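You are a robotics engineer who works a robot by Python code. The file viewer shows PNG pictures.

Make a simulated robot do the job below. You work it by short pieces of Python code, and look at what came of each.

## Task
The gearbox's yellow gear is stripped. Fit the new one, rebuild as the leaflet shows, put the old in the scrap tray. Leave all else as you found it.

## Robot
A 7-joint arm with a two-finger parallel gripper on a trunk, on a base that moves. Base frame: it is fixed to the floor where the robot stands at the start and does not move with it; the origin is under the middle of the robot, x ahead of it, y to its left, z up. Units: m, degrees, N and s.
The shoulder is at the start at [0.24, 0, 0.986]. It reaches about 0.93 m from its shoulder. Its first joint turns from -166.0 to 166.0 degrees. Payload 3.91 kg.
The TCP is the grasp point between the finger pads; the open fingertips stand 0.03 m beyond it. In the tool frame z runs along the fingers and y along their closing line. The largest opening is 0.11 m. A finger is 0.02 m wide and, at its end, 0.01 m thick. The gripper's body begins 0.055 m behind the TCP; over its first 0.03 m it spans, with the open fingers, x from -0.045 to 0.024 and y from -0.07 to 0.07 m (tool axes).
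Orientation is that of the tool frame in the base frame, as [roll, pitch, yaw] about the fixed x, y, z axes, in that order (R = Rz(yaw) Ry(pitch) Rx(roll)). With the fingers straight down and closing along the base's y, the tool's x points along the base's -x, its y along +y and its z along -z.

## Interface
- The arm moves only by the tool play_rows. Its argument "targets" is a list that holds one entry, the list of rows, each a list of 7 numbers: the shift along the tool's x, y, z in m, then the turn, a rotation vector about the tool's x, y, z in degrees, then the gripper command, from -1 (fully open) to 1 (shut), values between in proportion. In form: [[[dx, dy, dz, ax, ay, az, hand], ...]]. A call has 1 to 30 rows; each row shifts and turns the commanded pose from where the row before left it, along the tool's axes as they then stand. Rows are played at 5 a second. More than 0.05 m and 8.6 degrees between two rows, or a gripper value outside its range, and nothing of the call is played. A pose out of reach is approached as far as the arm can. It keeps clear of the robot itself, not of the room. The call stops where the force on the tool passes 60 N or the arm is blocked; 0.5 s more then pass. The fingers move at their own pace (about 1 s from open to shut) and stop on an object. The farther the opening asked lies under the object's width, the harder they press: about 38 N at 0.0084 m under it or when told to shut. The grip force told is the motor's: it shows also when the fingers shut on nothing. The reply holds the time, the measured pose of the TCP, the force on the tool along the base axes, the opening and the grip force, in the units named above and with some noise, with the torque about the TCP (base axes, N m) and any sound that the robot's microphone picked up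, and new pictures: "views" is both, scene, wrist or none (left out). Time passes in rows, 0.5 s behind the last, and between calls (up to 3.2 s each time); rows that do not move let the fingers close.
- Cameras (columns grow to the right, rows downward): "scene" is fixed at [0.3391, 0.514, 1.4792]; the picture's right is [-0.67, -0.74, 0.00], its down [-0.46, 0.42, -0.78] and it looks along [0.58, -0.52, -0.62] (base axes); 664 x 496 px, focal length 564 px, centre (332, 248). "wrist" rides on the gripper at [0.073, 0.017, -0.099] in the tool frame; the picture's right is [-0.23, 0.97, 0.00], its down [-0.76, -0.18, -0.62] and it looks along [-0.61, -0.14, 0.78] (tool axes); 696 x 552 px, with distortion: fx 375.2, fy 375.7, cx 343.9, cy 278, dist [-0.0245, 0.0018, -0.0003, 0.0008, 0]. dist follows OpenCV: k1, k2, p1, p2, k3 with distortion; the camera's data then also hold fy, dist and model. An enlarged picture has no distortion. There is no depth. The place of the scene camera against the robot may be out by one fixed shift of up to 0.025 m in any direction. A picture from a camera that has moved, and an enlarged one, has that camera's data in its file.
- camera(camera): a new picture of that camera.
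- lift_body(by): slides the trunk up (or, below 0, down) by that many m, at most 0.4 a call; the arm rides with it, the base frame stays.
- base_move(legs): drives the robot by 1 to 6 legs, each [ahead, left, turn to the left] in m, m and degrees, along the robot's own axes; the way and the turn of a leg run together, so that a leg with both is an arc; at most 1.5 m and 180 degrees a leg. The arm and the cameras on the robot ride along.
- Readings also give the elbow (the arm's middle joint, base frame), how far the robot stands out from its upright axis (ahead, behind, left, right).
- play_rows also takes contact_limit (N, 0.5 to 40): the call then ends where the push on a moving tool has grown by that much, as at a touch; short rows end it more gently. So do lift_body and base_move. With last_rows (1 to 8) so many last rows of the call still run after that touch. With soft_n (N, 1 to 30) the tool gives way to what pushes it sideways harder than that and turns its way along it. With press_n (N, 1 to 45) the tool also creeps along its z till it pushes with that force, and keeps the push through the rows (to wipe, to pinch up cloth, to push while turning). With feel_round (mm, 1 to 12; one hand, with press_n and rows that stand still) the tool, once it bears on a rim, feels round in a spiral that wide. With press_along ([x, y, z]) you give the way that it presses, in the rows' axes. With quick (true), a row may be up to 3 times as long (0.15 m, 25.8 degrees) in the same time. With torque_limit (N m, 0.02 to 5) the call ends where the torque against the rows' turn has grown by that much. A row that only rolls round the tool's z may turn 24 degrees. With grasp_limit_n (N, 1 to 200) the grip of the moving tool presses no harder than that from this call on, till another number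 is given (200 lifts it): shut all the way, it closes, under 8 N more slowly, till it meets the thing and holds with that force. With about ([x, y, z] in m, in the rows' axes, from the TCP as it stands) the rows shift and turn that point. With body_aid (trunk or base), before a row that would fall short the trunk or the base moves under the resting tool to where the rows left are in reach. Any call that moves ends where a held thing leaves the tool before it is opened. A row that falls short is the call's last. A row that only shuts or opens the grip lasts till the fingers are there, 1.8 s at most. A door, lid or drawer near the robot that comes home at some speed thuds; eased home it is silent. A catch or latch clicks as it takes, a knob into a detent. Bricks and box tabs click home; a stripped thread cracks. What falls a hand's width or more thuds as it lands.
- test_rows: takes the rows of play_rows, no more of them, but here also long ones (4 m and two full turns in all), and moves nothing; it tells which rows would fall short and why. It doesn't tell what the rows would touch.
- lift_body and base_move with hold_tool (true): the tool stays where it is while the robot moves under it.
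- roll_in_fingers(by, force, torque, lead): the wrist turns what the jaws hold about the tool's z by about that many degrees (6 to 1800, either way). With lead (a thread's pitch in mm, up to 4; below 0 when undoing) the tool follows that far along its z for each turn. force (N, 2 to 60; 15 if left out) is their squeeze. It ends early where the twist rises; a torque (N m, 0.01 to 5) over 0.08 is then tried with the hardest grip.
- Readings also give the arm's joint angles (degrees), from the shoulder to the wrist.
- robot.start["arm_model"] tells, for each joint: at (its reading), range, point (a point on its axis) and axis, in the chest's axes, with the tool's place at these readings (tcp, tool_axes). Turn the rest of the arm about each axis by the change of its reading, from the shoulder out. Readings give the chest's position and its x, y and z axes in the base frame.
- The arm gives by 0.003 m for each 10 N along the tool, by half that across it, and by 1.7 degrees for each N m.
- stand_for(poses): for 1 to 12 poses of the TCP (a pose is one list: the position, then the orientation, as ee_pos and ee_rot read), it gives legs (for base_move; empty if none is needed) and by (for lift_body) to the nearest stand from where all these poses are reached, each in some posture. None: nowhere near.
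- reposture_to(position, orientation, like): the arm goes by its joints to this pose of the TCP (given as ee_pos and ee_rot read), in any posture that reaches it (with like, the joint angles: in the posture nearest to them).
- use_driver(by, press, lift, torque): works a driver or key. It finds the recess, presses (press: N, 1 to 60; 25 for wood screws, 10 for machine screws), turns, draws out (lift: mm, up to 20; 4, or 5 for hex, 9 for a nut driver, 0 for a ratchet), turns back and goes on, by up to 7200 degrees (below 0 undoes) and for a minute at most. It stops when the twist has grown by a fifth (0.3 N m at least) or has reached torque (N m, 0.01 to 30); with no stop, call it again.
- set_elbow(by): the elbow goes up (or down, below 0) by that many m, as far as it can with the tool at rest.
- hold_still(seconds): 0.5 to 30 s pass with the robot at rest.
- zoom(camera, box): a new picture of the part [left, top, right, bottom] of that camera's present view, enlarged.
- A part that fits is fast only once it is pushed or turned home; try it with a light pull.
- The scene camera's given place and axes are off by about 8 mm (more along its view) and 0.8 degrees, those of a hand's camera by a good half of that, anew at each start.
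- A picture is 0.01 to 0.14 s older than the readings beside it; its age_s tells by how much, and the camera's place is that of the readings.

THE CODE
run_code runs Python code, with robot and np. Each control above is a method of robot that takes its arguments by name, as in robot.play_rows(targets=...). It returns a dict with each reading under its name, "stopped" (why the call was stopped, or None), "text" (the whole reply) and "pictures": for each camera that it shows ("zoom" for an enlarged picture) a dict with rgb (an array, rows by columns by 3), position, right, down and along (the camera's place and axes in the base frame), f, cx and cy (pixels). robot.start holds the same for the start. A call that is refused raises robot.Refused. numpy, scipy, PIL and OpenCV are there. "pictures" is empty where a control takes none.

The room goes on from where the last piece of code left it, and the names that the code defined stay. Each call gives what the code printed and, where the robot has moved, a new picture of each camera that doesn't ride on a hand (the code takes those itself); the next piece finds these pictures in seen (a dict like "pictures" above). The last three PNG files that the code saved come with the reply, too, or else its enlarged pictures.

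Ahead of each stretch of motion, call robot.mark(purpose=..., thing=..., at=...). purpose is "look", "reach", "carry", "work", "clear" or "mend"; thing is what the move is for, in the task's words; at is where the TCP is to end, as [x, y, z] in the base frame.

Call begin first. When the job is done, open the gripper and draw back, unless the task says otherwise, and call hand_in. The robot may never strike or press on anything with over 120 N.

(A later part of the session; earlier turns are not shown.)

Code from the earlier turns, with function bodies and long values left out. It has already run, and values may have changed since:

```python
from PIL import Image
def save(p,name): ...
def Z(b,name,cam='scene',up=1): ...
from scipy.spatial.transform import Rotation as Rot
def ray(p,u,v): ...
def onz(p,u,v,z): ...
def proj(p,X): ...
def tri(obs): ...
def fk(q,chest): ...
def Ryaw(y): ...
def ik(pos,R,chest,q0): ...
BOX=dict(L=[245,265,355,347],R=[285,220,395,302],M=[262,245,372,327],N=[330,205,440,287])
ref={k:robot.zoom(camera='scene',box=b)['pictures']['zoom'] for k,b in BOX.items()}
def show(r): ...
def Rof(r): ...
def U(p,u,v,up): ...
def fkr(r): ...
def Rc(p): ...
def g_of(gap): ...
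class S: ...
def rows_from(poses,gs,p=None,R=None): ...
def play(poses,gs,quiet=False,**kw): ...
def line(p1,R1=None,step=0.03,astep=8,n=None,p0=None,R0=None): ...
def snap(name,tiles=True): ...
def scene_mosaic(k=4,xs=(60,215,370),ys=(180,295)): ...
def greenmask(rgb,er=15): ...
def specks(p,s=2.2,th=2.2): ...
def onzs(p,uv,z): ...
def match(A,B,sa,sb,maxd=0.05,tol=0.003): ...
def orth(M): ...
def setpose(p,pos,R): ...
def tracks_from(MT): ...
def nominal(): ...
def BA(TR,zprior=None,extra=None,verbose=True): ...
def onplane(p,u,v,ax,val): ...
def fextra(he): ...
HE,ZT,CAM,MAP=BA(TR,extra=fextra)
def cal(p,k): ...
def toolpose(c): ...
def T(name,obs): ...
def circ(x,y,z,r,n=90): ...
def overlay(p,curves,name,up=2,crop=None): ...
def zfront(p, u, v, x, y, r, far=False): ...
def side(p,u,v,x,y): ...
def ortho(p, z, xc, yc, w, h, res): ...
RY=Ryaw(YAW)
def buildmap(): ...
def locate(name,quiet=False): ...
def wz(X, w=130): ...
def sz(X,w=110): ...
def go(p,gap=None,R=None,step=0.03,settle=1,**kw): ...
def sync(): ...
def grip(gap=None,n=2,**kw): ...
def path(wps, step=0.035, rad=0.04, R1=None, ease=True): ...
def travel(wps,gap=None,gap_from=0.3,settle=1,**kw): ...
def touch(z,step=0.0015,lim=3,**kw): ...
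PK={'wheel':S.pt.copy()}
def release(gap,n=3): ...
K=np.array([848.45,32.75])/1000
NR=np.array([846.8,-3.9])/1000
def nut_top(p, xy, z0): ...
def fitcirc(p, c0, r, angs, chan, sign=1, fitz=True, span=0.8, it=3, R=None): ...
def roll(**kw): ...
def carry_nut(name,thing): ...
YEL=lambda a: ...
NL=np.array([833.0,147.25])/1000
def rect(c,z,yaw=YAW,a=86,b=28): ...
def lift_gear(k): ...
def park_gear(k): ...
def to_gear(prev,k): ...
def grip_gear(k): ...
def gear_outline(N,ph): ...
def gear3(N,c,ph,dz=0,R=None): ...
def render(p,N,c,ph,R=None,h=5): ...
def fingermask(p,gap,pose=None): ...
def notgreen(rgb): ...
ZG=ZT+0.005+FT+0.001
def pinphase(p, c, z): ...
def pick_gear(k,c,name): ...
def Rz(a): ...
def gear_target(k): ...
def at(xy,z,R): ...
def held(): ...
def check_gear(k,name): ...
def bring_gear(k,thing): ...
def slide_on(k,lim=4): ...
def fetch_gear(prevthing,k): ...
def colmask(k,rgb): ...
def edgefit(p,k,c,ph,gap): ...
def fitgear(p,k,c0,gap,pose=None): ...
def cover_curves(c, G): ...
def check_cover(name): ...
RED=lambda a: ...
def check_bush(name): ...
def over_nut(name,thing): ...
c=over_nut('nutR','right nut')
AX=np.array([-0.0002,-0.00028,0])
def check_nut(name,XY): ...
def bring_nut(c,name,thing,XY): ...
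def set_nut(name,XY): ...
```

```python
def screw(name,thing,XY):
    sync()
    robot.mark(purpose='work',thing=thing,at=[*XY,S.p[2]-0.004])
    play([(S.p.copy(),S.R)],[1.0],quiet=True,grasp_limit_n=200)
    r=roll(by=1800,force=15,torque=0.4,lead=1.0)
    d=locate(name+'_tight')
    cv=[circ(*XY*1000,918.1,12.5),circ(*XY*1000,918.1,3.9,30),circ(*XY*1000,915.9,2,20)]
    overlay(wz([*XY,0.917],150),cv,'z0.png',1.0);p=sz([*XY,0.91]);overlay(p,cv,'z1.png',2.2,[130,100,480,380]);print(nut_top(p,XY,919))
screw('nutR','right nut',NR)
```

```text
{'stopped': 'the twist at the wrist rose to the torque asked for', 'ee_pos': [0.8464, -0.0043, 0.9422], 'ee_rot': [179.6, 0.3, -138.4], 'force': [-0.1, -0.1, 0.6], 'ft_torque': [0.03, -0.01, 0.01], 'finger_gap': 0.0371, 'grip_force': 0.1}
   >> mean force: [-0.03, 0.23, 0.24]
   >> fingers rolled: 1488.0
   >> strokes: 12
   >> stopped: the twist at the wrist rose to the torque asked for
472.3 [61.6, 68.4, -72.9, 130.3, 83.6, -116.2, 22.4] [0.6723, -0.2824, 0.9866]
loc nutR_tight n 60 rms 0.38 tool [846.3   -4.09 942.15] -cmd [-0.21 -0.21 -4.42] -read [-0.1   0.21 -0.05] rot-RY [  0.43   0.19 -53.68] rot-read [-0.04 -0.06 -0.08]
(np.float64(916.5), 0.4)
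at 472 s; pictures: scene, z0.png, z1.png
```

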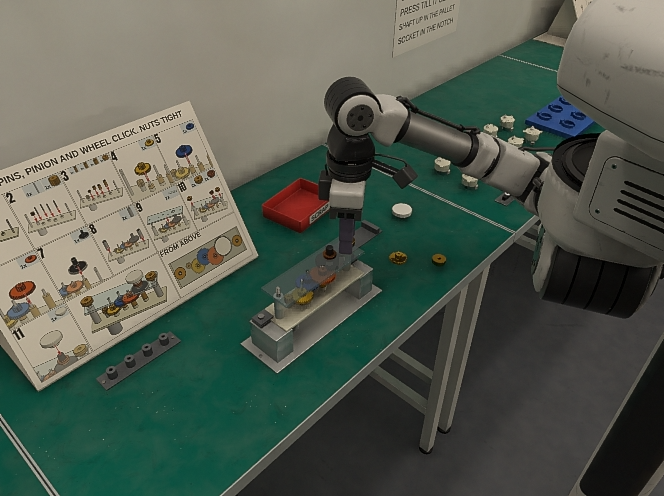

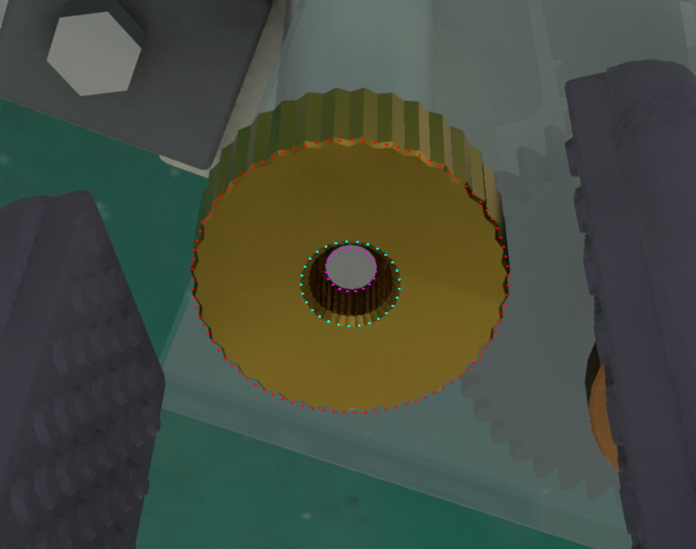

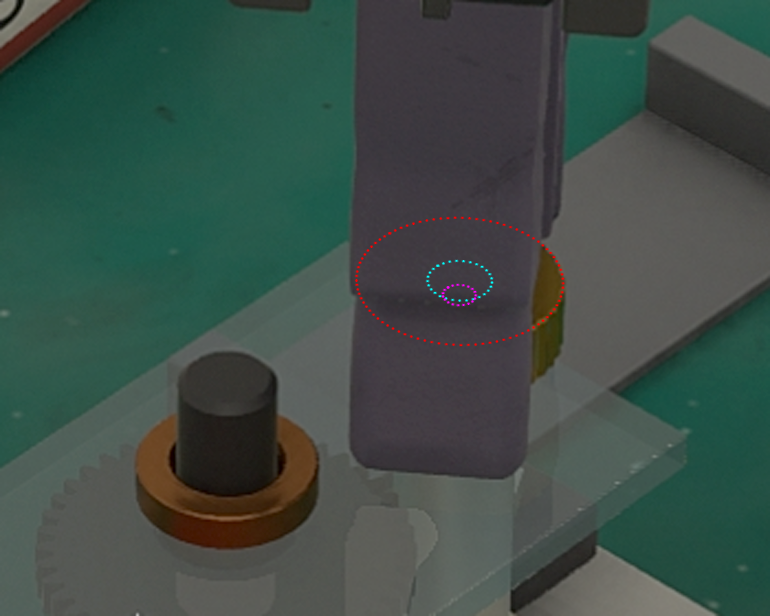

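```python
sync();xy=PK['nutL'][:2]
ps=path([[*S.p[:2],0.995],[0.80,-0.08,0.985],[*xy,0.95],[*xy,0.855]],rad=0.035,step=0.028)
t=robot.test_rows(targets=[rows_from(ps,[S.g]*len(ps))]);print(t['text'])
```

```text
every row is in reach
at 472 s; pictures: scene
```

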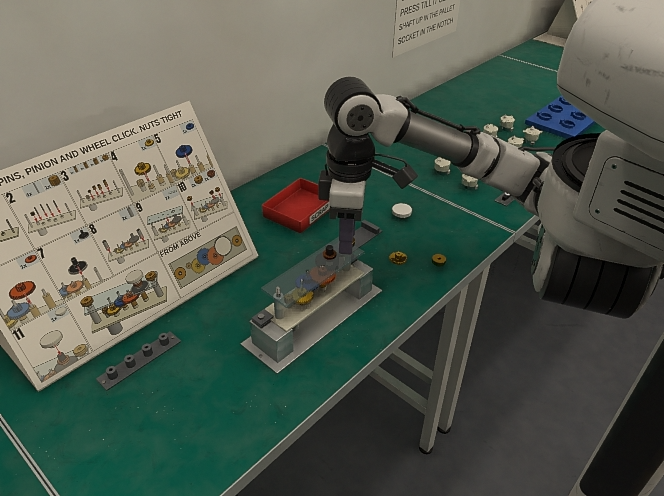

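```python
c=over_nut('nutL','left nut')
p=sz([*NR,0.91]);overlay(p,[],'z1.png',2.2,[130,100,480,380]);print(nut_top(p,NR,919))
```

```text
{'stopped': None, 'ee_pos': [0.7905, -0.19, 0.8561], 'ee_rot': [179.8, 0.3, -85.0], 'force': [-0.1, -0.2, 0.1], 'ft_torque': [0.02, 0.0, -0.02], 'finger_gap': 0.0371, 'grip_force': 0.1}
   >> mean force: [0.08, 0.0, -0.18]
   >> joints allow a turn about the tool's z of: [240.0, -110.0]
   cmd [ 0.7906 -0.1889  0.855 ] err mm [-0.0972 -1.056   1.1   ] fk err [0.5 0.4 0.4] q [97.4, 83.1, -95.9, 130.2, 81.3, -90.1, -61.8]
loc nutL_hover2 n 19 rms 0.42 tool [ 790.86 -189.21  855.52] -cmd [ 0.26 -0.27  0.52] -read [ 0.36  0.79 -0.58] rot-RY [ 0.26  0.33 -0.17] rot-read [-0.02  0.1   0.03]
[ 791.4866 -187.0502  812.0571] 0.07505924383145413
(np.float64(918.15), 46.3)
at 476 s; pictures: scene, z0.png, z1.png
```

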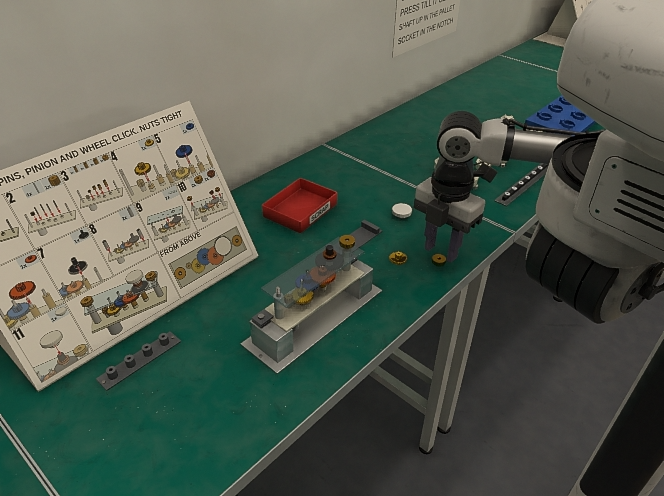

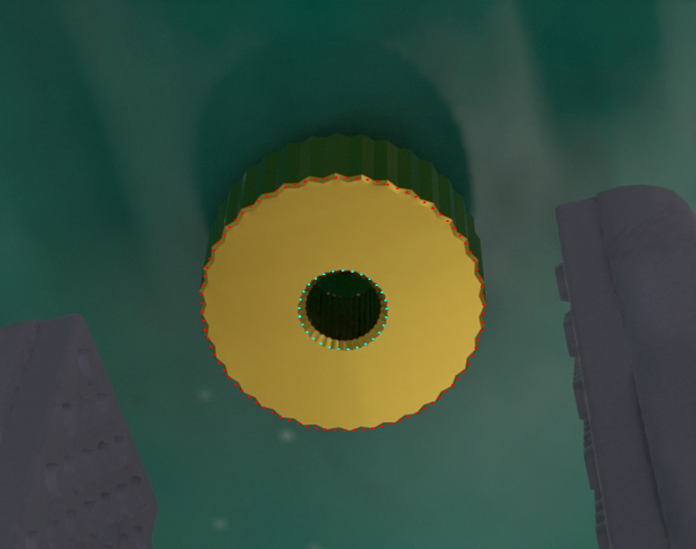

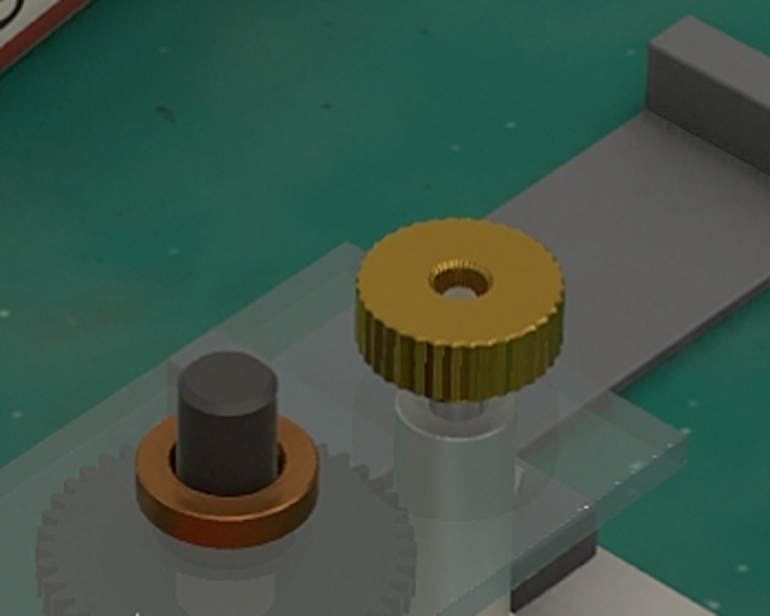

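```python
bring_nut(c,'nutL','left nut',NL)
```

```text
{'stopped': None, 'ee_pos': [0.7904, -0.1871, 0.8354], 'ee_rot': [180.0, -0.1, -85.0], 'force': [-0.4, 0.8, -0.7], 'ft_torque': [0.01, -0.01, 0.03], 'finger_gap': 0.0371, 'grip_force': 0.0}
   >> joints allow a turn about the tool's z of: [240.0, -110.0]
   cmd [ 0.7912 -0.1873  0.8368] err mm [-0.8259  0.1747 -1.4   ] fk err [ 0.2  0.9 -1.2] q [97.3, 81.7, -98.7, 130.0, 78.0, -88.8, -61.5]
{'stopped': None, 'ee_pos': [0.7906, -0.1869, 0.8352], 'ee_rot': [179.9, -0.2, -84.5], 'force': [-0.4, 0.0, -0.3], 'ft_torque': [-0.03, -0.01, 0.02], 'finger_gap': 0.0239, 'grip_force': 18.3}
   >> mean force: [-0.11, -0.06, 0.18]
   >> joints allow a turn about the tool's z of: [240.0, -110.0]
   cmd [ 0.7912 -0.1873  0.8368] err mm [-0.6259  0.3747 -1.6   ] fk err [ 0.5  1.1 -1.3] q [97.3, 81.7, -98.7, 130.0, 78.0, -88.7, -62.0]
loc nutL_pick n 14 rms 0.47 tool [ 791.31 -187.09  835.88] -cmd [ 0.08  0.19 -0.92] -read [ 0.71 -0.19  0.68] rot-RY [-0.12 -0.07  0.26] rot-read [ 0.09 -0.15 -0.04]
[ 791.7679 -186.9269  812.0571] 0.09915195058777826
in hand [-0.1684 -0.4502 23.8245]
{'stopped': None, 'ee_pos': [0.8324, 0.1484, 0.9585], 'ee_rot': [179.9, -0.2, -84.5], 'force': [0.3, 1.0, -0.3], 'ft_torque': [-0.04, 0.05, 0.01], 'finger_gap': 0.0239, 'grip_force': 18.5}
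   >> mean force: [-0.24, -0.25, -0.47]
   >> joints allow a turn about the tool's z of: [190.0, -160.0]
   cmd [0.8325 0.1471 0.9583] err mm [-0.1387  1.3116  0.1756] fk err [0.4 1.2 0.2] q [41.6, 99.3, -86.0, 127.2, 99.7, -87.6, -9.7]
loc nutL_over n 30 rms 0.26 tool [832.58 146.79 958.8 ] -cmd [ 0.04 -0.3   0.48] -read [ 0.18 -1.61  0.3 ] rot-RY [-0.09 -0.01  0.3 ] rot-read [ 0.12 -0.09 -0.  ]
nut at [833.0177 146.9672 934.9763] off [ 0.0177 -0.2828] turn [0.0296 0.0569 0.039 ]
at 483 s; pictures: scene, z0.png, z1.png
```

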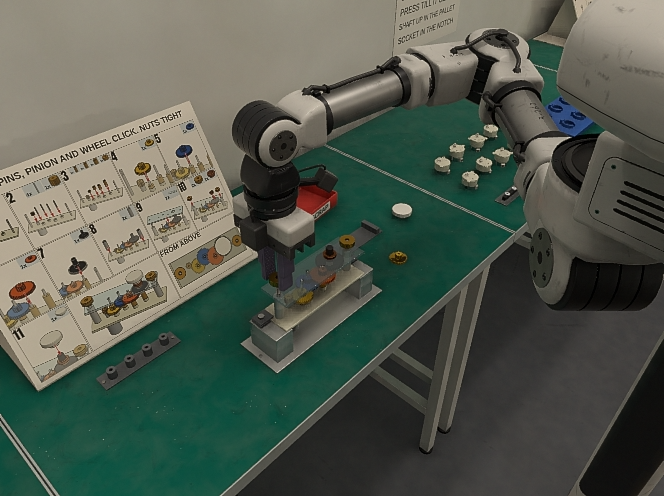

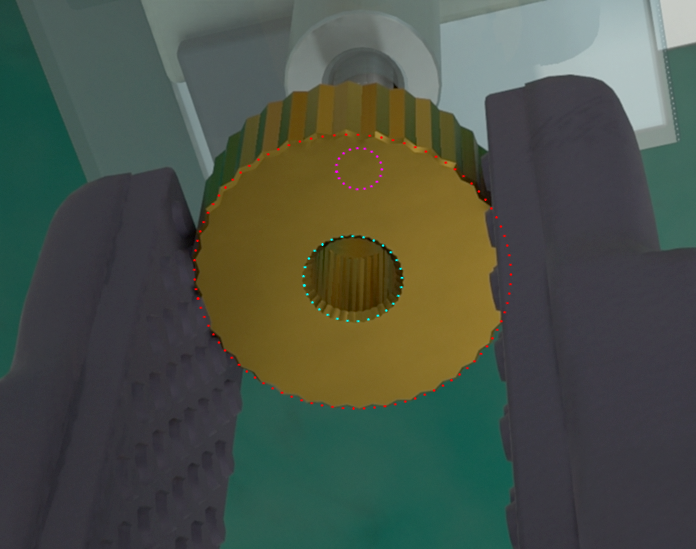

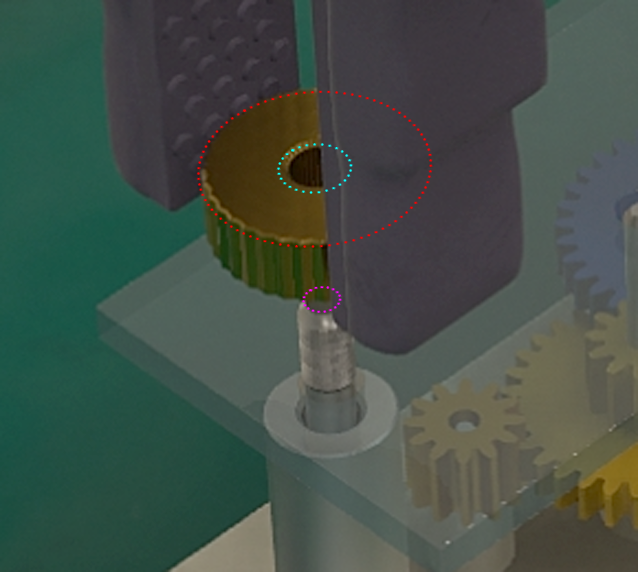

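```python
set_nut('nutL',NL)
c,G=held();assert abs(c[2]-922)<0.7 and np.linalg.norm(c[:2]-NL*1000)<0.8
screw('nutL','left nut',NL)
```

```text
{'stopped': "stopped in row 7: the force on the tool changed by as much as was asked; the commanded pose now lies on the row's line, as far along as the tool got", 'ee_pos': [0.8322, 0.148, 0.9443], 'ee_rot': [179.9, -0.2, -84.5], 'force': [1.2, 0.1, 0.1], 'ft_torque': [0.0, 0.0, -0.03], 'finger_gap': 0.0237, 'grip_force': 17.9}
   >> joints allow a turn about the tool's z of: [180.0, -160.0]
   >> stopped in row 7: the force on the tool changed by as much as was asked; the commanded pose now lies on the row's line, as far along as the tool got
   cmd [0.8326 0.1471 0.9446] err mm [-0.3625  0.9243 -0.3247] fk err [0.1 1.5 0.5] q [41.4, 98.2, -87.7, 127.4, 98.0, -86.9, -9.5]
loc nutL_on n 28 rms 0.31 tool [832.53 147.18 945.73] -cmd [-0.04  0.11  1.11] -read [ 0.33 -0.82  1.43] rot-RY [-0.11 -0.01  0.29] rot-read [ 0.1  -0.09 -0.01]
nut at [832.9634 147.3493 921.905 ] off [-0.0366  0.0993] turn [0.0114 0.0557 0.0288]
{'stopped': 'the twist at the wrist rose to the torque asked for', 'ee_pos': [0.8317, 0.1481, 0.94], 'ee_rot': [-179.9, 0.0, -74.3], 'force': [-0.6, 0.3, 0.1], 'ft_torque': [0.0, 0.01, -0.02], 'finger_gap': 0.0384, 'grip_force': 0.0}
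   >> mean force: [0.1, -0.11, 0.16]
   >> fingers rolled: 1489.0
   >> strokes: 13
   >> stopped: the twist at the wrist rose to the torque asked for
560.7 [36.9, 69.4, -73.2, 127.6, 82.7, -115.4, -19.7] [0.7747, -0.1743, 0.9964]
loc nutL_tight n 22 rms 0.15 tool [832.57 146.69 940.27] -cmd [ 0.05 -0.49 -5.46] -read [ 0.87 -1.41  0.27] rot-RY [ 0.02 -0.09 10.4 ] rot-read [ 0.    0.01 -0.1 ]
(np.float64(918.0), 43.9)
at 561 s; pictures: scene, z0.png, z1.png
```

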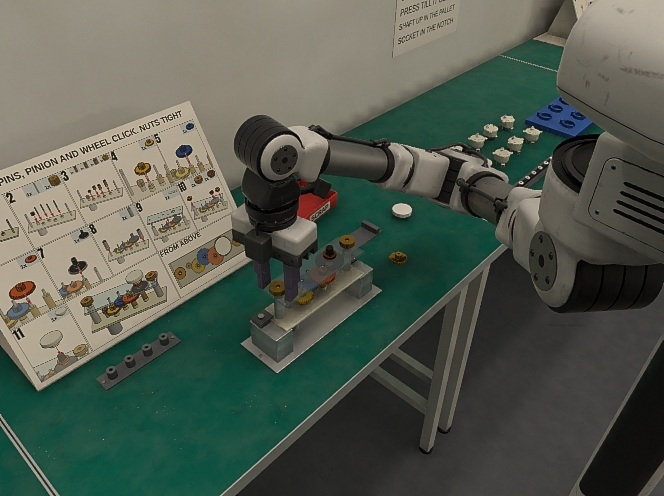

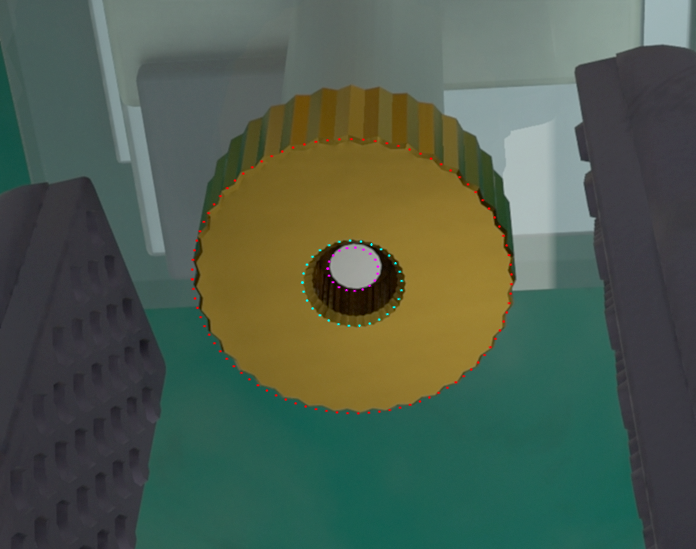

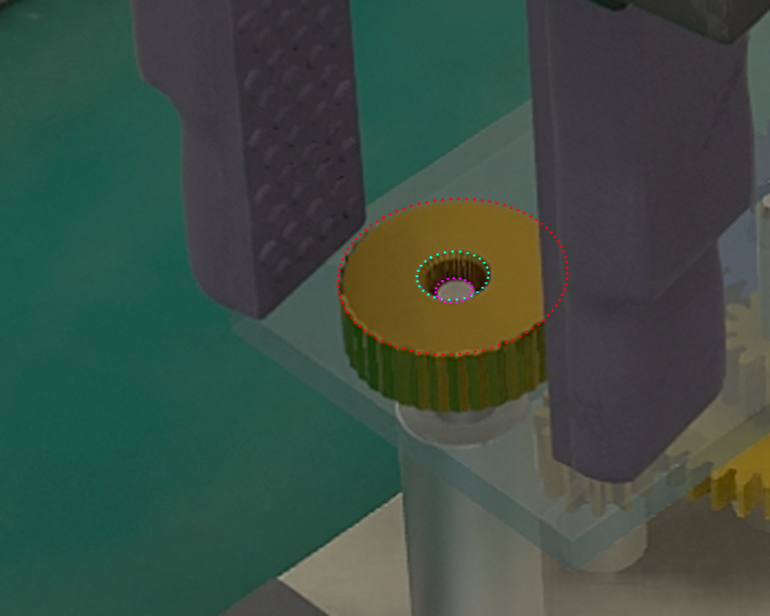

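```python
sync();xy=PK['wheel'][:2]
robot.mark(purpose='reach',thing='wheel',at=[*xy,0.835])
r=travel([[*S.p[:2],0.998],[0.90,-0.08,0.985],[*xy,0.93],[*xy,0.857]],gap=0.056,rad=0.04,settle=2,step=0.03)
d=locate('w_hover2')
WHT=lambda a:a[...,0]
p=wz([*xy,0.814],180);zw=ZT*1000+17.3
c,e=fitcirc(p,[*xy*1000,zw],19.9,np.radians(np.linspace(20,165,50)),WHT,fitz=False,span=1.8,it=4);print(c,e)
overlay(p,[circ(*c,20),circ(*c[:2],zw-7.2,20)],'z0.png',1.1)
p=sz([*K,0.915]);overlay(p,[circ(*K*1000,921.8,5,40)],'z1.png',4,[250,160,420,330])
```

```text
{'stopped': None, 'ee_pos': [0.9412, -0.2478, 0.8563], 'ee_rot': [-179.8, 0.0, -84.5], 'force': [0.0, 0.8, 0.3], 'ft_torque': [-0.01, -0.01, 0.0], 'finger_gap': 0.0564, 'grip_force': 0.1}
   >> mean force: [0.37, -0.63, -0.31]
   >> joints allow a turn about the tool's z of: [250.0, -90.0]
   cmd [ 0.9404 -0.249   0.857 ] err mm [ 0.8399  1.209  -0.7   ] fk err [0.6 1.3 0.3] q [78.1, 83.5, -91.5, 98.6, 83.1, -89.3, -74.7]
loc w_hover2 n 14 rms 0.4 tool [ 940.69 -248.33  857.49] -cmd [0.33 0.68 0.49] -read [-0.51 -0.53  1.19] rot-RY [-0.15 -0.13  0.16] rot-read [-0.17  0.07 -0.14]
[ 940.7053 -249.0135  816.0571] 3.907985046680551e-14
at 565 s; pictures: scene, z0.png, z1.png
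```

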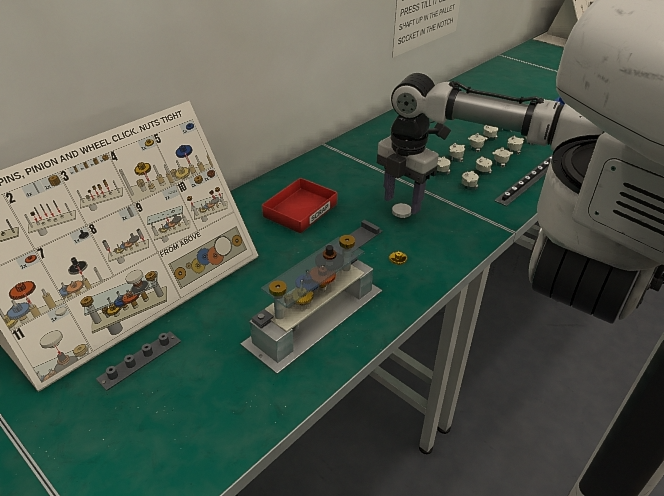

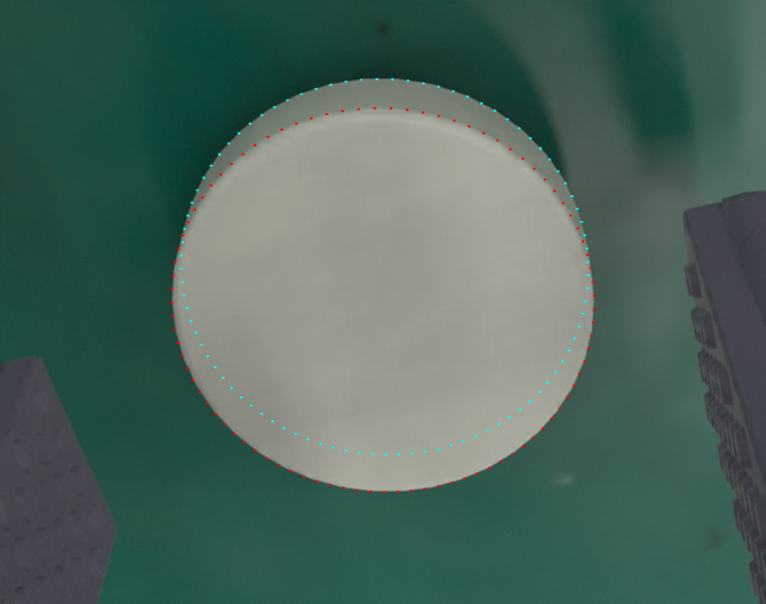

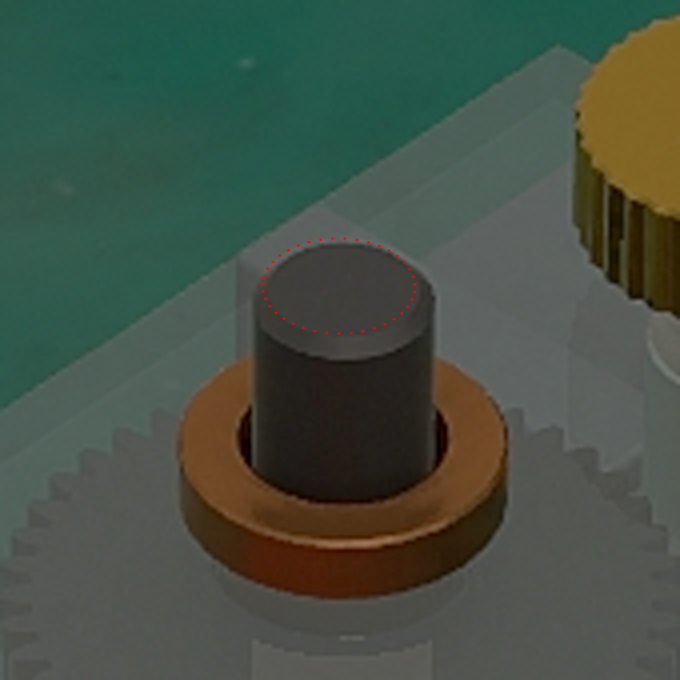

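```python
sync();SH=K*1000+[-0.25,0]
r=go(np.array([*c[:2]/1000,0.8352])-RY@AX,step=0.011,settle=1)
r=grip(n=2,grasp_limit_n=200)
d=locate('w_pick');p=wz(c/1000,190)
c,e=fitcirc(p,c,19.9,np.radians(np.linspace(45,130,50)),WHT,fitz=False,span=1.0,it=4);print(c,e)
S.hand=dict(c=S.Rt.T@(c/1000-S.pt),R=S.Rt.T);print('in hand',S.hand['c']*1000)
assert 0.036<r['finger_gap']<0.041 and np.linalg.norm(S.hand['c'][:2])<0.002
sync();R=S.R;h=at(SH,0.945,R)
robot.mark(purpose='carry',thing='wheel',at=list(at(SH,0.929,R)))
r=travel([[*S.p[:2],0.95],[0.875,-0.04,1.0],[*h[:2],1.0],h],rad=0.035,settle=2,step=0.028,R1=R)
def check_wheel(name):
    d=locate(name);c,G=held();print('wheel at',c,'off',c[:2]-SH,'turn',Rot.from_matrix(G).as_rotvec(degrees=True))
    cv=[circ(*c,20),circ(*c[:2],c[2]-7.2,20)]
    overlay(wz(c/1000,190),cv,'z0.png',1.1);overlay(sz([*K,0.925]),cv,'z1.png',2.3,[170,100,500,380])
check_wheel('w_over')
```

```text
{'stopped': None, 'ee_pos': [0.939, -0.2489, 0.834], 'ee_rot': [179.7, 0.3, -85.1], 'force': [0.4, 0.3, -1.2], 'ft_torque': [-0.07, 0.0, 0.01], 'finger_gap': 0.0564, 'grip_force': 0.1}
   >> joints allow a turn about the tool's z of: [250.0, -90.0]
   cmd [ 0.9404 -0.2492  0.8352] err mm [-1.4446  0.338  -1.2   ] fk err [-0.3  0.9 -0.3] q [78.0, 81.6, -93.0, 97.6, 81.6, -88.3, -74.9]
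{'stopped': None, 'ee_pos': [0.9389, -0.2489, 0.8342], 'ee_rot': [179.7, 0.2, -85.1], 'force': [0.0, -0.7, -0.8], 'ft_torque': [0.01, -0.01, 0.0], 'finger_gap': 0.0376, 'grip_force': 37.4}
   >> mean force: [-0.36, 0.28, 0.24]
   >> joints allow a turn about the tool's z of: [250.0, -90.0]
   cmd [ 0.9404 -0.2492  0.8352] err mm [-1.5446  0.338  -1.    ] fk err [-0.9  0.1 -0.3] q [78.1, 81.6, -93.0, 97.6, 81.6, -88.3, -74.9]
loc w_pick n 8 rms 0.3 tool [ 939.96 -249.11  835.24] -cmd [-0.48  0.13  0.04] -read [ 1.06 -0.21  1.04] rot-RY [ 0.16  0.28 -0.36] rot-read [-0.02 -0.03 -0.06]
[ 940.0998 -248.972   816.0571] 0.0008014391844461954
in hand [-0.0638 -0.2355 19.1808]
{'stopped': None, 'ee_pos': [0.8471, 0.0324, 0.9618], 'ee_rot': [179.7, 0.2, -85.1], 'force': [-0.1, 0.0, -0.2], 'ft_torque': [-0.01, 0.0, -0.02], 'finger_gap': 0.0376, 'grip_force': 38.2}
   >> mean force: [0.15, 0.39, -0.56]
   >> joints allow a turn about the tool's z of: [200.0, -140.0]
   cmd [0.8481 0.0326 0.9642] err mm [-0.9651 -0.2141 -2.3814] fk err [-2.3 -1.2 -1.7] q [60.2, 93.5, -81.9, 129.4, 98.2, -93.9, -25.0]
loc w_over n 57 rms 0.16 tool [846.56  31.94 962.84] -cmd [-1.51 -0.68 -1.34] -read [-0.54 -0.46  1.04] rot-RY [ 0.17  0.22 -0.36] rot-read [ 0.   -0.09 -0.06]
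wheel at [846.7125  32.0797 943.6564] off [-1.4875 -0.6703] turn [ 0.0179 -0.0608  0.0001]
at 572 s; pictures: scene, z0.png, z1.png
```

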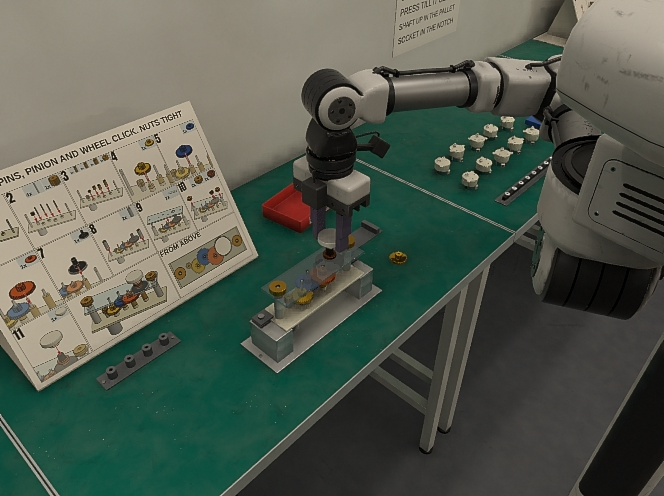

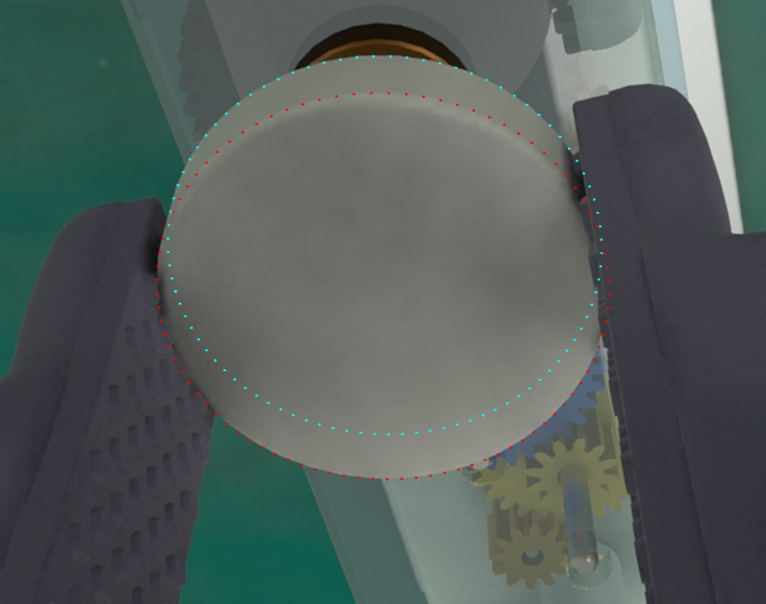

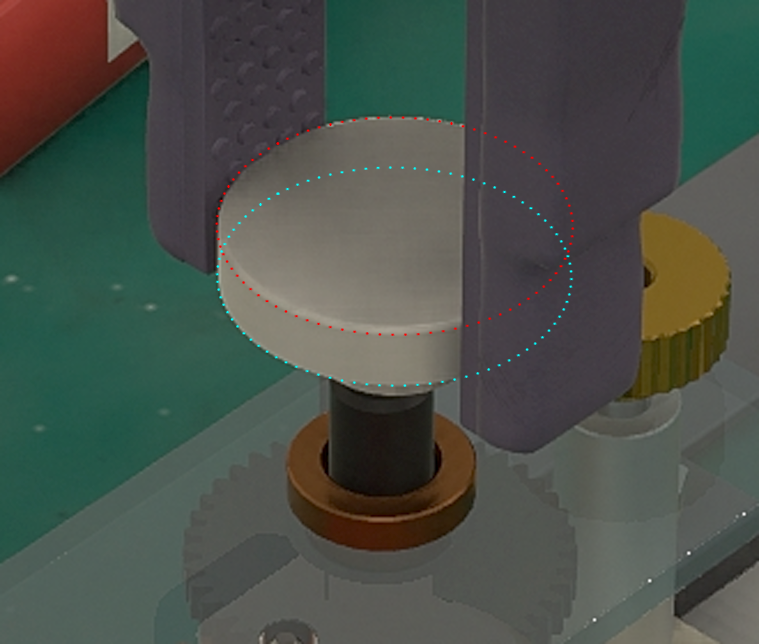

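```python
sync();R=S.R
ps=line(at(SH,0.9410,R),R,n=2)
ps+=line(at(SH,0.9280,R),R,step=0.0015,p0=ps[-1][0])
r=play(ps,[1.0]*len(ps),contact_limit=5)
check_wheel('w_on')
```

```text
{'stopped': None, 'ee_pos': [0.8491, 0.0336, 0.9473], 'ee_rot': [179.7, 0.2, -85.1], 'force': [0.4, 0.7, 0.7], 'ft_torque': [-0.02, 0.03, 0.02], 'finger_gap': 0.0376, 'grip_force': 38.2}
   >> joints allow a turn about the tool's z of: [200.0, -140.0]
   >> heard: snap
   cmd [0.848  0.0326 0.9472] err mm [1.0553 0.9918 0.1188] fk err [-0.7  1.   0.9] q [60.0, 92.8, -84.4, 129.5, 96.0, -92.4, -25.0]
loc w_on n 52 rms 0.18 tool [848.57  32.68 948.39] -cmd [0.52 0.08 1.21] -read [-0.53 -0.92  1.09] rot-RY [ 0.17  0.19 -0.35] rot-read [-0.   -0.12 -0.05]
wheel at [848.7319  32.826  929.2133] off [0.5319 0.076 ] turn [ 0.0165 -0.0902  0.009 ]
at 574 s; pictures: scene, z0.png, z1.png
```

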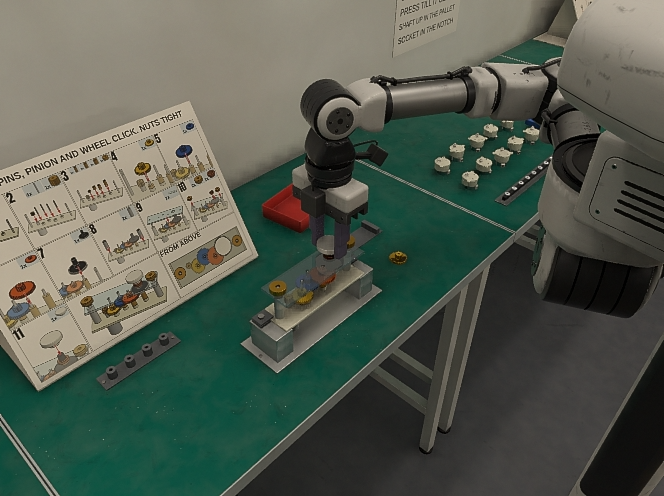

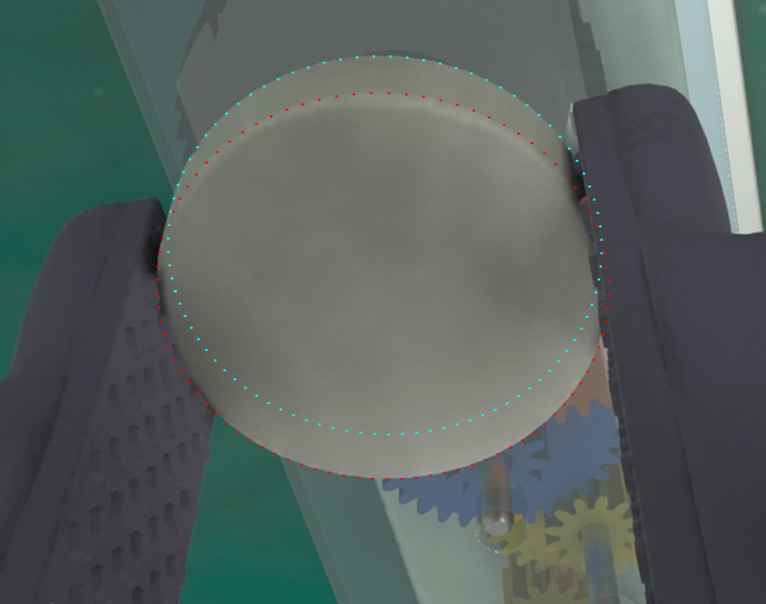

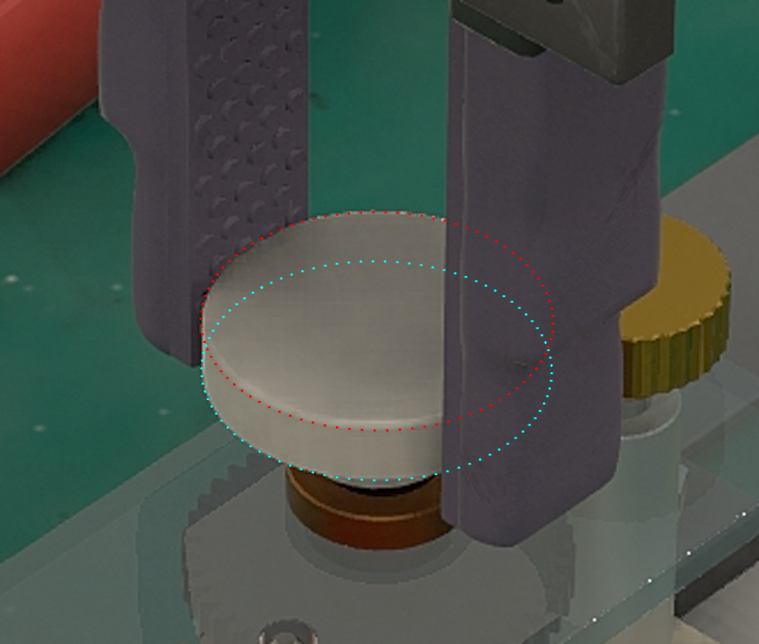

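```python
sync();z0=S.p[2]
robot.mark(purpose='work',thing='wheel',at=list(S.p))
r=touch(z0-0.005,step=0.0013,lim=12)
d=locate('w_home');print('home',held()[0]);pA=sz([*K,0.905])
sync();z0=S.p[2]
r=touch(z0+0.0024,step=0.0012,lim=3)
d=locate('w_pull');print('pulled',held()[0]);pB=sz([*K,0.905])
overlay(pA,[circ(*K*1000,895.7,23),circ(*K*1000,890.7,23)],'z0.png',2.6,[190,90,490,370]);overlay(pB,[circ(*K*1000,895.7,23),circ(*K*1000,890.7,23)],'z1.png',2.6,[190,90,490,370])
```

```text
{'stopped': None, 'ee_pos': [0.849, 0.0336, 0.9472], 'ee_rot': [179.8, 0.2, -85.1], 'force': [-0.1, 0.9, 9.8], 'ft_torque': [-0.01, 0.0, 0.01], 'finger_gap': 0.0376, 'grip_force': 37.9}
   >> joints allow a turn about the tool's z of: [200.0, -140.0]
   cmd [0.8486 0.0327 0.9434] err mm [0.4332 0.9154 3.8056] fk err [-1.3  0.7  4.5] q [60.0, 92.7, -84.5, 129.5, 95.8, -92.4, -25.0]
loc w_home n 52 rms 0.26 tool [848.44  32.72 948.03] -cmd [-0.13  0.03  4.64] -read [-0.56 -0.88  0.83] rot-RY [ 0.19  0.07 -0.35] rot-read [ 0.01 -0.15 -0.06]
home [848.6446  32.8638 928.8523]
{'stopped': None, 'ee_pos': [0.849, 0.0336, 0.9472], 'ee_rot': [179.8, 0.2, -85.1], 'force': [0.2, 0.1, 5.5], 'ft_torque': [-0.03, 0.02, 0.04], 'finger_gap': 0.0376, 'grip_force': 38.1}
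   >> joints allow a turn about the tool's z of: [200.0, -140.0]
   cmd [0.8484 0.0327 0.9504] err mm [ 0.5629  0.8838 -3.233 ] fk err [-1.1  1.1 -2.6] q [60.0, 92.7, -84.4, 129.5, 95.9, -92.4, -25.0]
loc w_pull n 52 rms 0.22 tool [848.43  32.74 948.04] -cmd [-0.01  0.02 -2.4 ] -read [-0.57 -0.86  0.84] rot-RY [ 0.19  0.06 -0.35] rot-read [ 0.01 -0.16 -0.05]
pulled [848.6369  32.8863 928.8558]
at 576 s; pictures: scene, z0.png, z1.png
```

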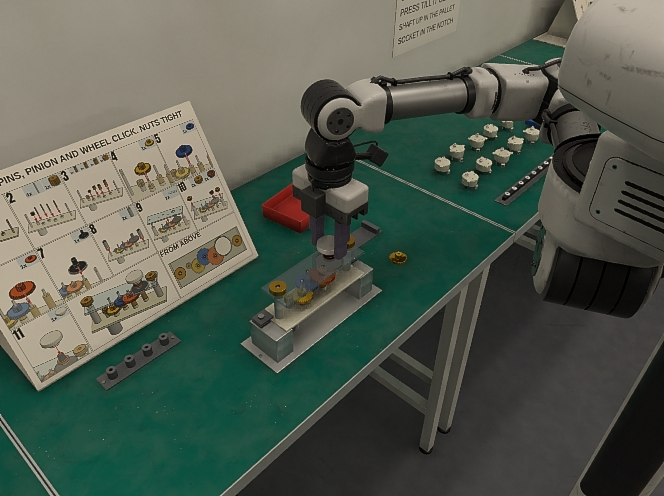

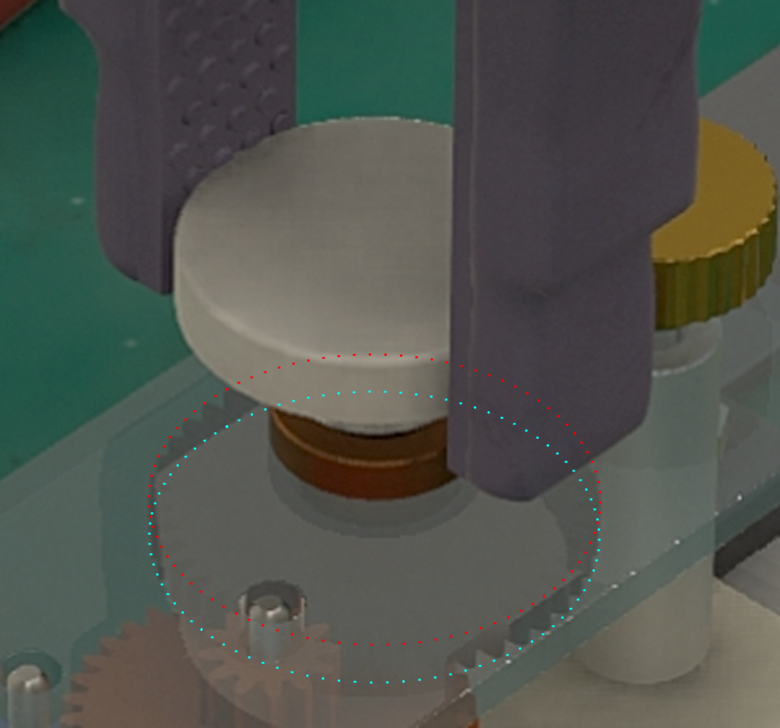

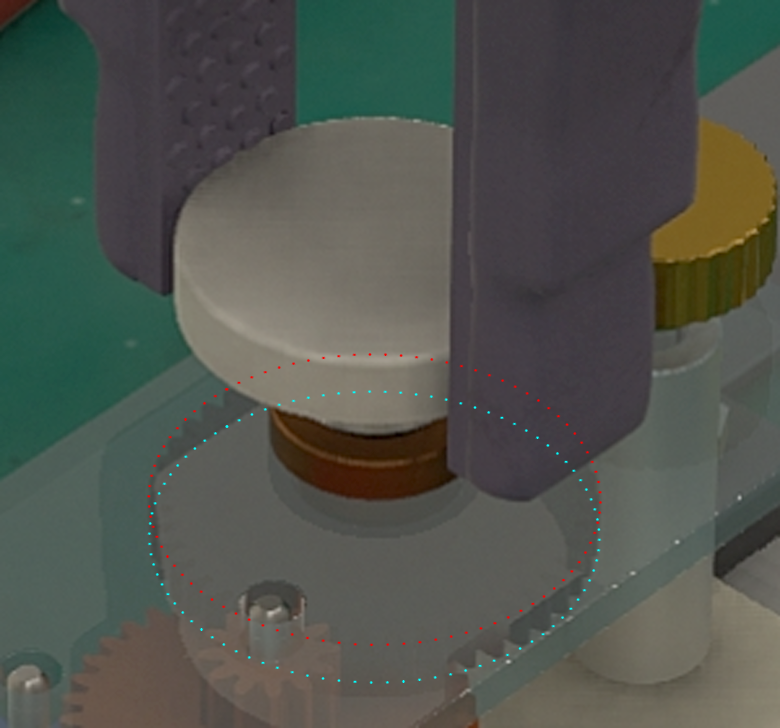

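```python
sync();z0=S.p[2]
r=touch(z0+0.0044,step=0.0011,lim=3)
d=locate('w_pull2');c,G=held();print('pulled',c);pB=sz([*K,0.905]);dz=c[2]-928.9
overlay(pB,[circ(*K*1000,890.7+dz,23),circ(*K*1000,890.7,23)],'z1.png',2.6,[190,90,490,370])
```

```text
{'stopped': None, 'ee_pos': [0.8493, 0.0344, 0.9499], 'ee_rot': [179.7, 0.2, -85.1], 'force': [-0.1, -0.1, 0.3], 'ft_torque': [0.0, 0.01, -0.03], 'finger_gap': 0.0376, 'grip_force': 38.3}
   >> joints allow a turn about the tool's z of: [200.0, -140.0]
   cmd [0.8484 0.0327 0.9524] err mm [ 0.8735  1.661  -2.5364] fk err [-1.4  0.7 -1.8] q [60.0, 92.9, -84.0, 129.5, 96.3, -92.7, -25.0]
loc w_pull2 n 52 rms 0.17 tool [848.33  32.77 949.79] -cmd [-0.1   0.03 -2.65] -read [-0.97 -1.63 -0.11] rot-RY [ 0.22  0.2  -0.34] rot-read [ 0.05 -0.12 -0.04]
pulled [848.4894  32.9243 930.6101]
at 577 s; pictures: scene, z1.png
```

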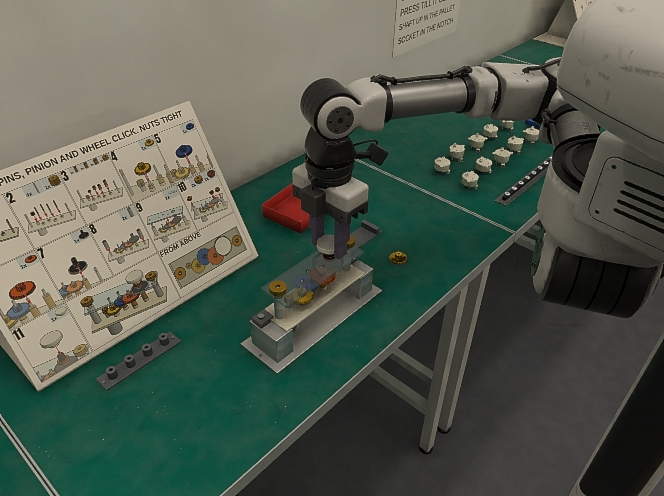

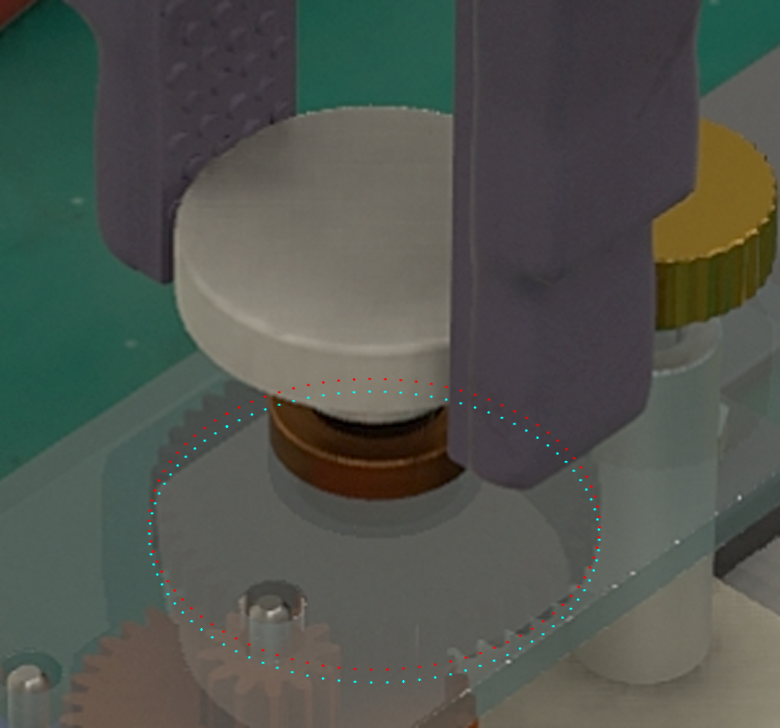

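```python
sync()
r=touch(S.p[2]-0.0026,step=0.0013,lim=5)
d=locate('w_down');print(held()[0])
sync();xy=PK['Y'][0][:2]
robot.mark(purpose='clear',thing='wheel',at=[*S.p[:2],0.99])
release(0.056,1)
robot.mark(purpose='reach',thing='old yellow gear',at=[*xy,ZG])
r=travel([[*S.p[:2],1.0],[xy[0],-0.09,0.99],[*xy,0.93],[*xy,0.855]],gap=0.026,gap_from=0.4,rad=0.035,settle=2,step=0.028)
d=locate('Y_hover3')
p=wz([*xy,0.806],160);c,ph,e=fitgear(p,'Y',[*xy*1000,ZT*1000+5],r['finger_gap']);print(c,ph,e)
c2,e=fitcirc(p,[*xy*1000,ZT*1000+14],2.15,np.radians(np.arange(0,360,10.)),lambda a:a[...,0],sign=-1,fitz=False,span=1.3,it=4);print(c2,e)
overlay(p,[circ(*c2,2.1,20),circ(*c2[:2],ZT*1000+5,17)],'z0.png',1.0)
pt_=sz([1.088,-0.107,0.815]);overlay(pt_,[circ(1088,-107,802,17)],'z1.png',1.0)
now=cal(robot.zoom(camera='scene',box=BOX['M'])['pictures']['zoom'],'s')
Image.fromarray(np.hstack([ref['M']['rgb'],now['rgb']])).save('z2.png')
```

```text
{'stopped': None, 'ee_pos': [0.8484, 0.0339, 0.9484], 'ee_rot': [179.7, 0.2, -85.1], 'force': [-0.7, 0.7, 0.4], 'ft_torque': [-0.03, 0.0, 0.03], 'finger_gap': 0.0376, 'grip_force': 37.9}
   >> joints allow a turn about the tool's z of: [200.0, -140.0]
   cmd [0.8483 0.0328 0.9472] err mm [0.0727 1.1342 1.2088] fk err [-0.7  0.8  1.2] q [60.0, 92.7, -84.3, 129.5, 95.9, -92.5, -25.0]
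loc w_down n 52 rms 0.21 tool [848.51  32.72 948.14] -cmd [ 0.18 -0.05  0.95] -read [ 0.11 -1.18 -0.26] rot-RY [ 0.19  0.18 -0.35] rot-read [ 0.01 -0.14 -0.05]
[848.6796  32.8634 928.9595]
{'stopped': None, 'ee_pos': [0.8489, -0.1409, 0.8549], 'ee_rot': [-179.8, 0.1, -84.5], 'force': [0.9, 0.4, 0.2], 'ft_torque': [-0.04, -0.01, 0.02], 'finger_gap': 0.0256, 'grip_force': 0.0}
   >> mean force: [0.25, 0.14, -0.59]
   >> joints allow a turn about the tool's z of: [230.0, -110.0]
   cmd [ 0.8491 -0.1413  0.855 ] err mm [-0.2112  0.4298 -0.1   ] fk err [ 0.1  0.9 -0.8] q [84.1, 83.0, -94.8, 124.6, 81.4, -89.8, -54.6]
loc Y_hover3 n 25 rms 0.4 tool [ 850.1  -141.4   854.59] -cmd [ 0.99 -0.07 -0.41] -read [ 1.2  -0.5  -0.31] rot-RY [ 0.1  -0.21  0.25] rot-read [-0.02 -0.02 -0.05]
[ 849.4798 -141.0951  803.7571] 10.872528258580084 0.08942802995443344
[ 849.4259 -141.1707  812.7571] 0.06500000000000128
at 582 s; pictures: scene, z0.png, z1.png, z2.png
```

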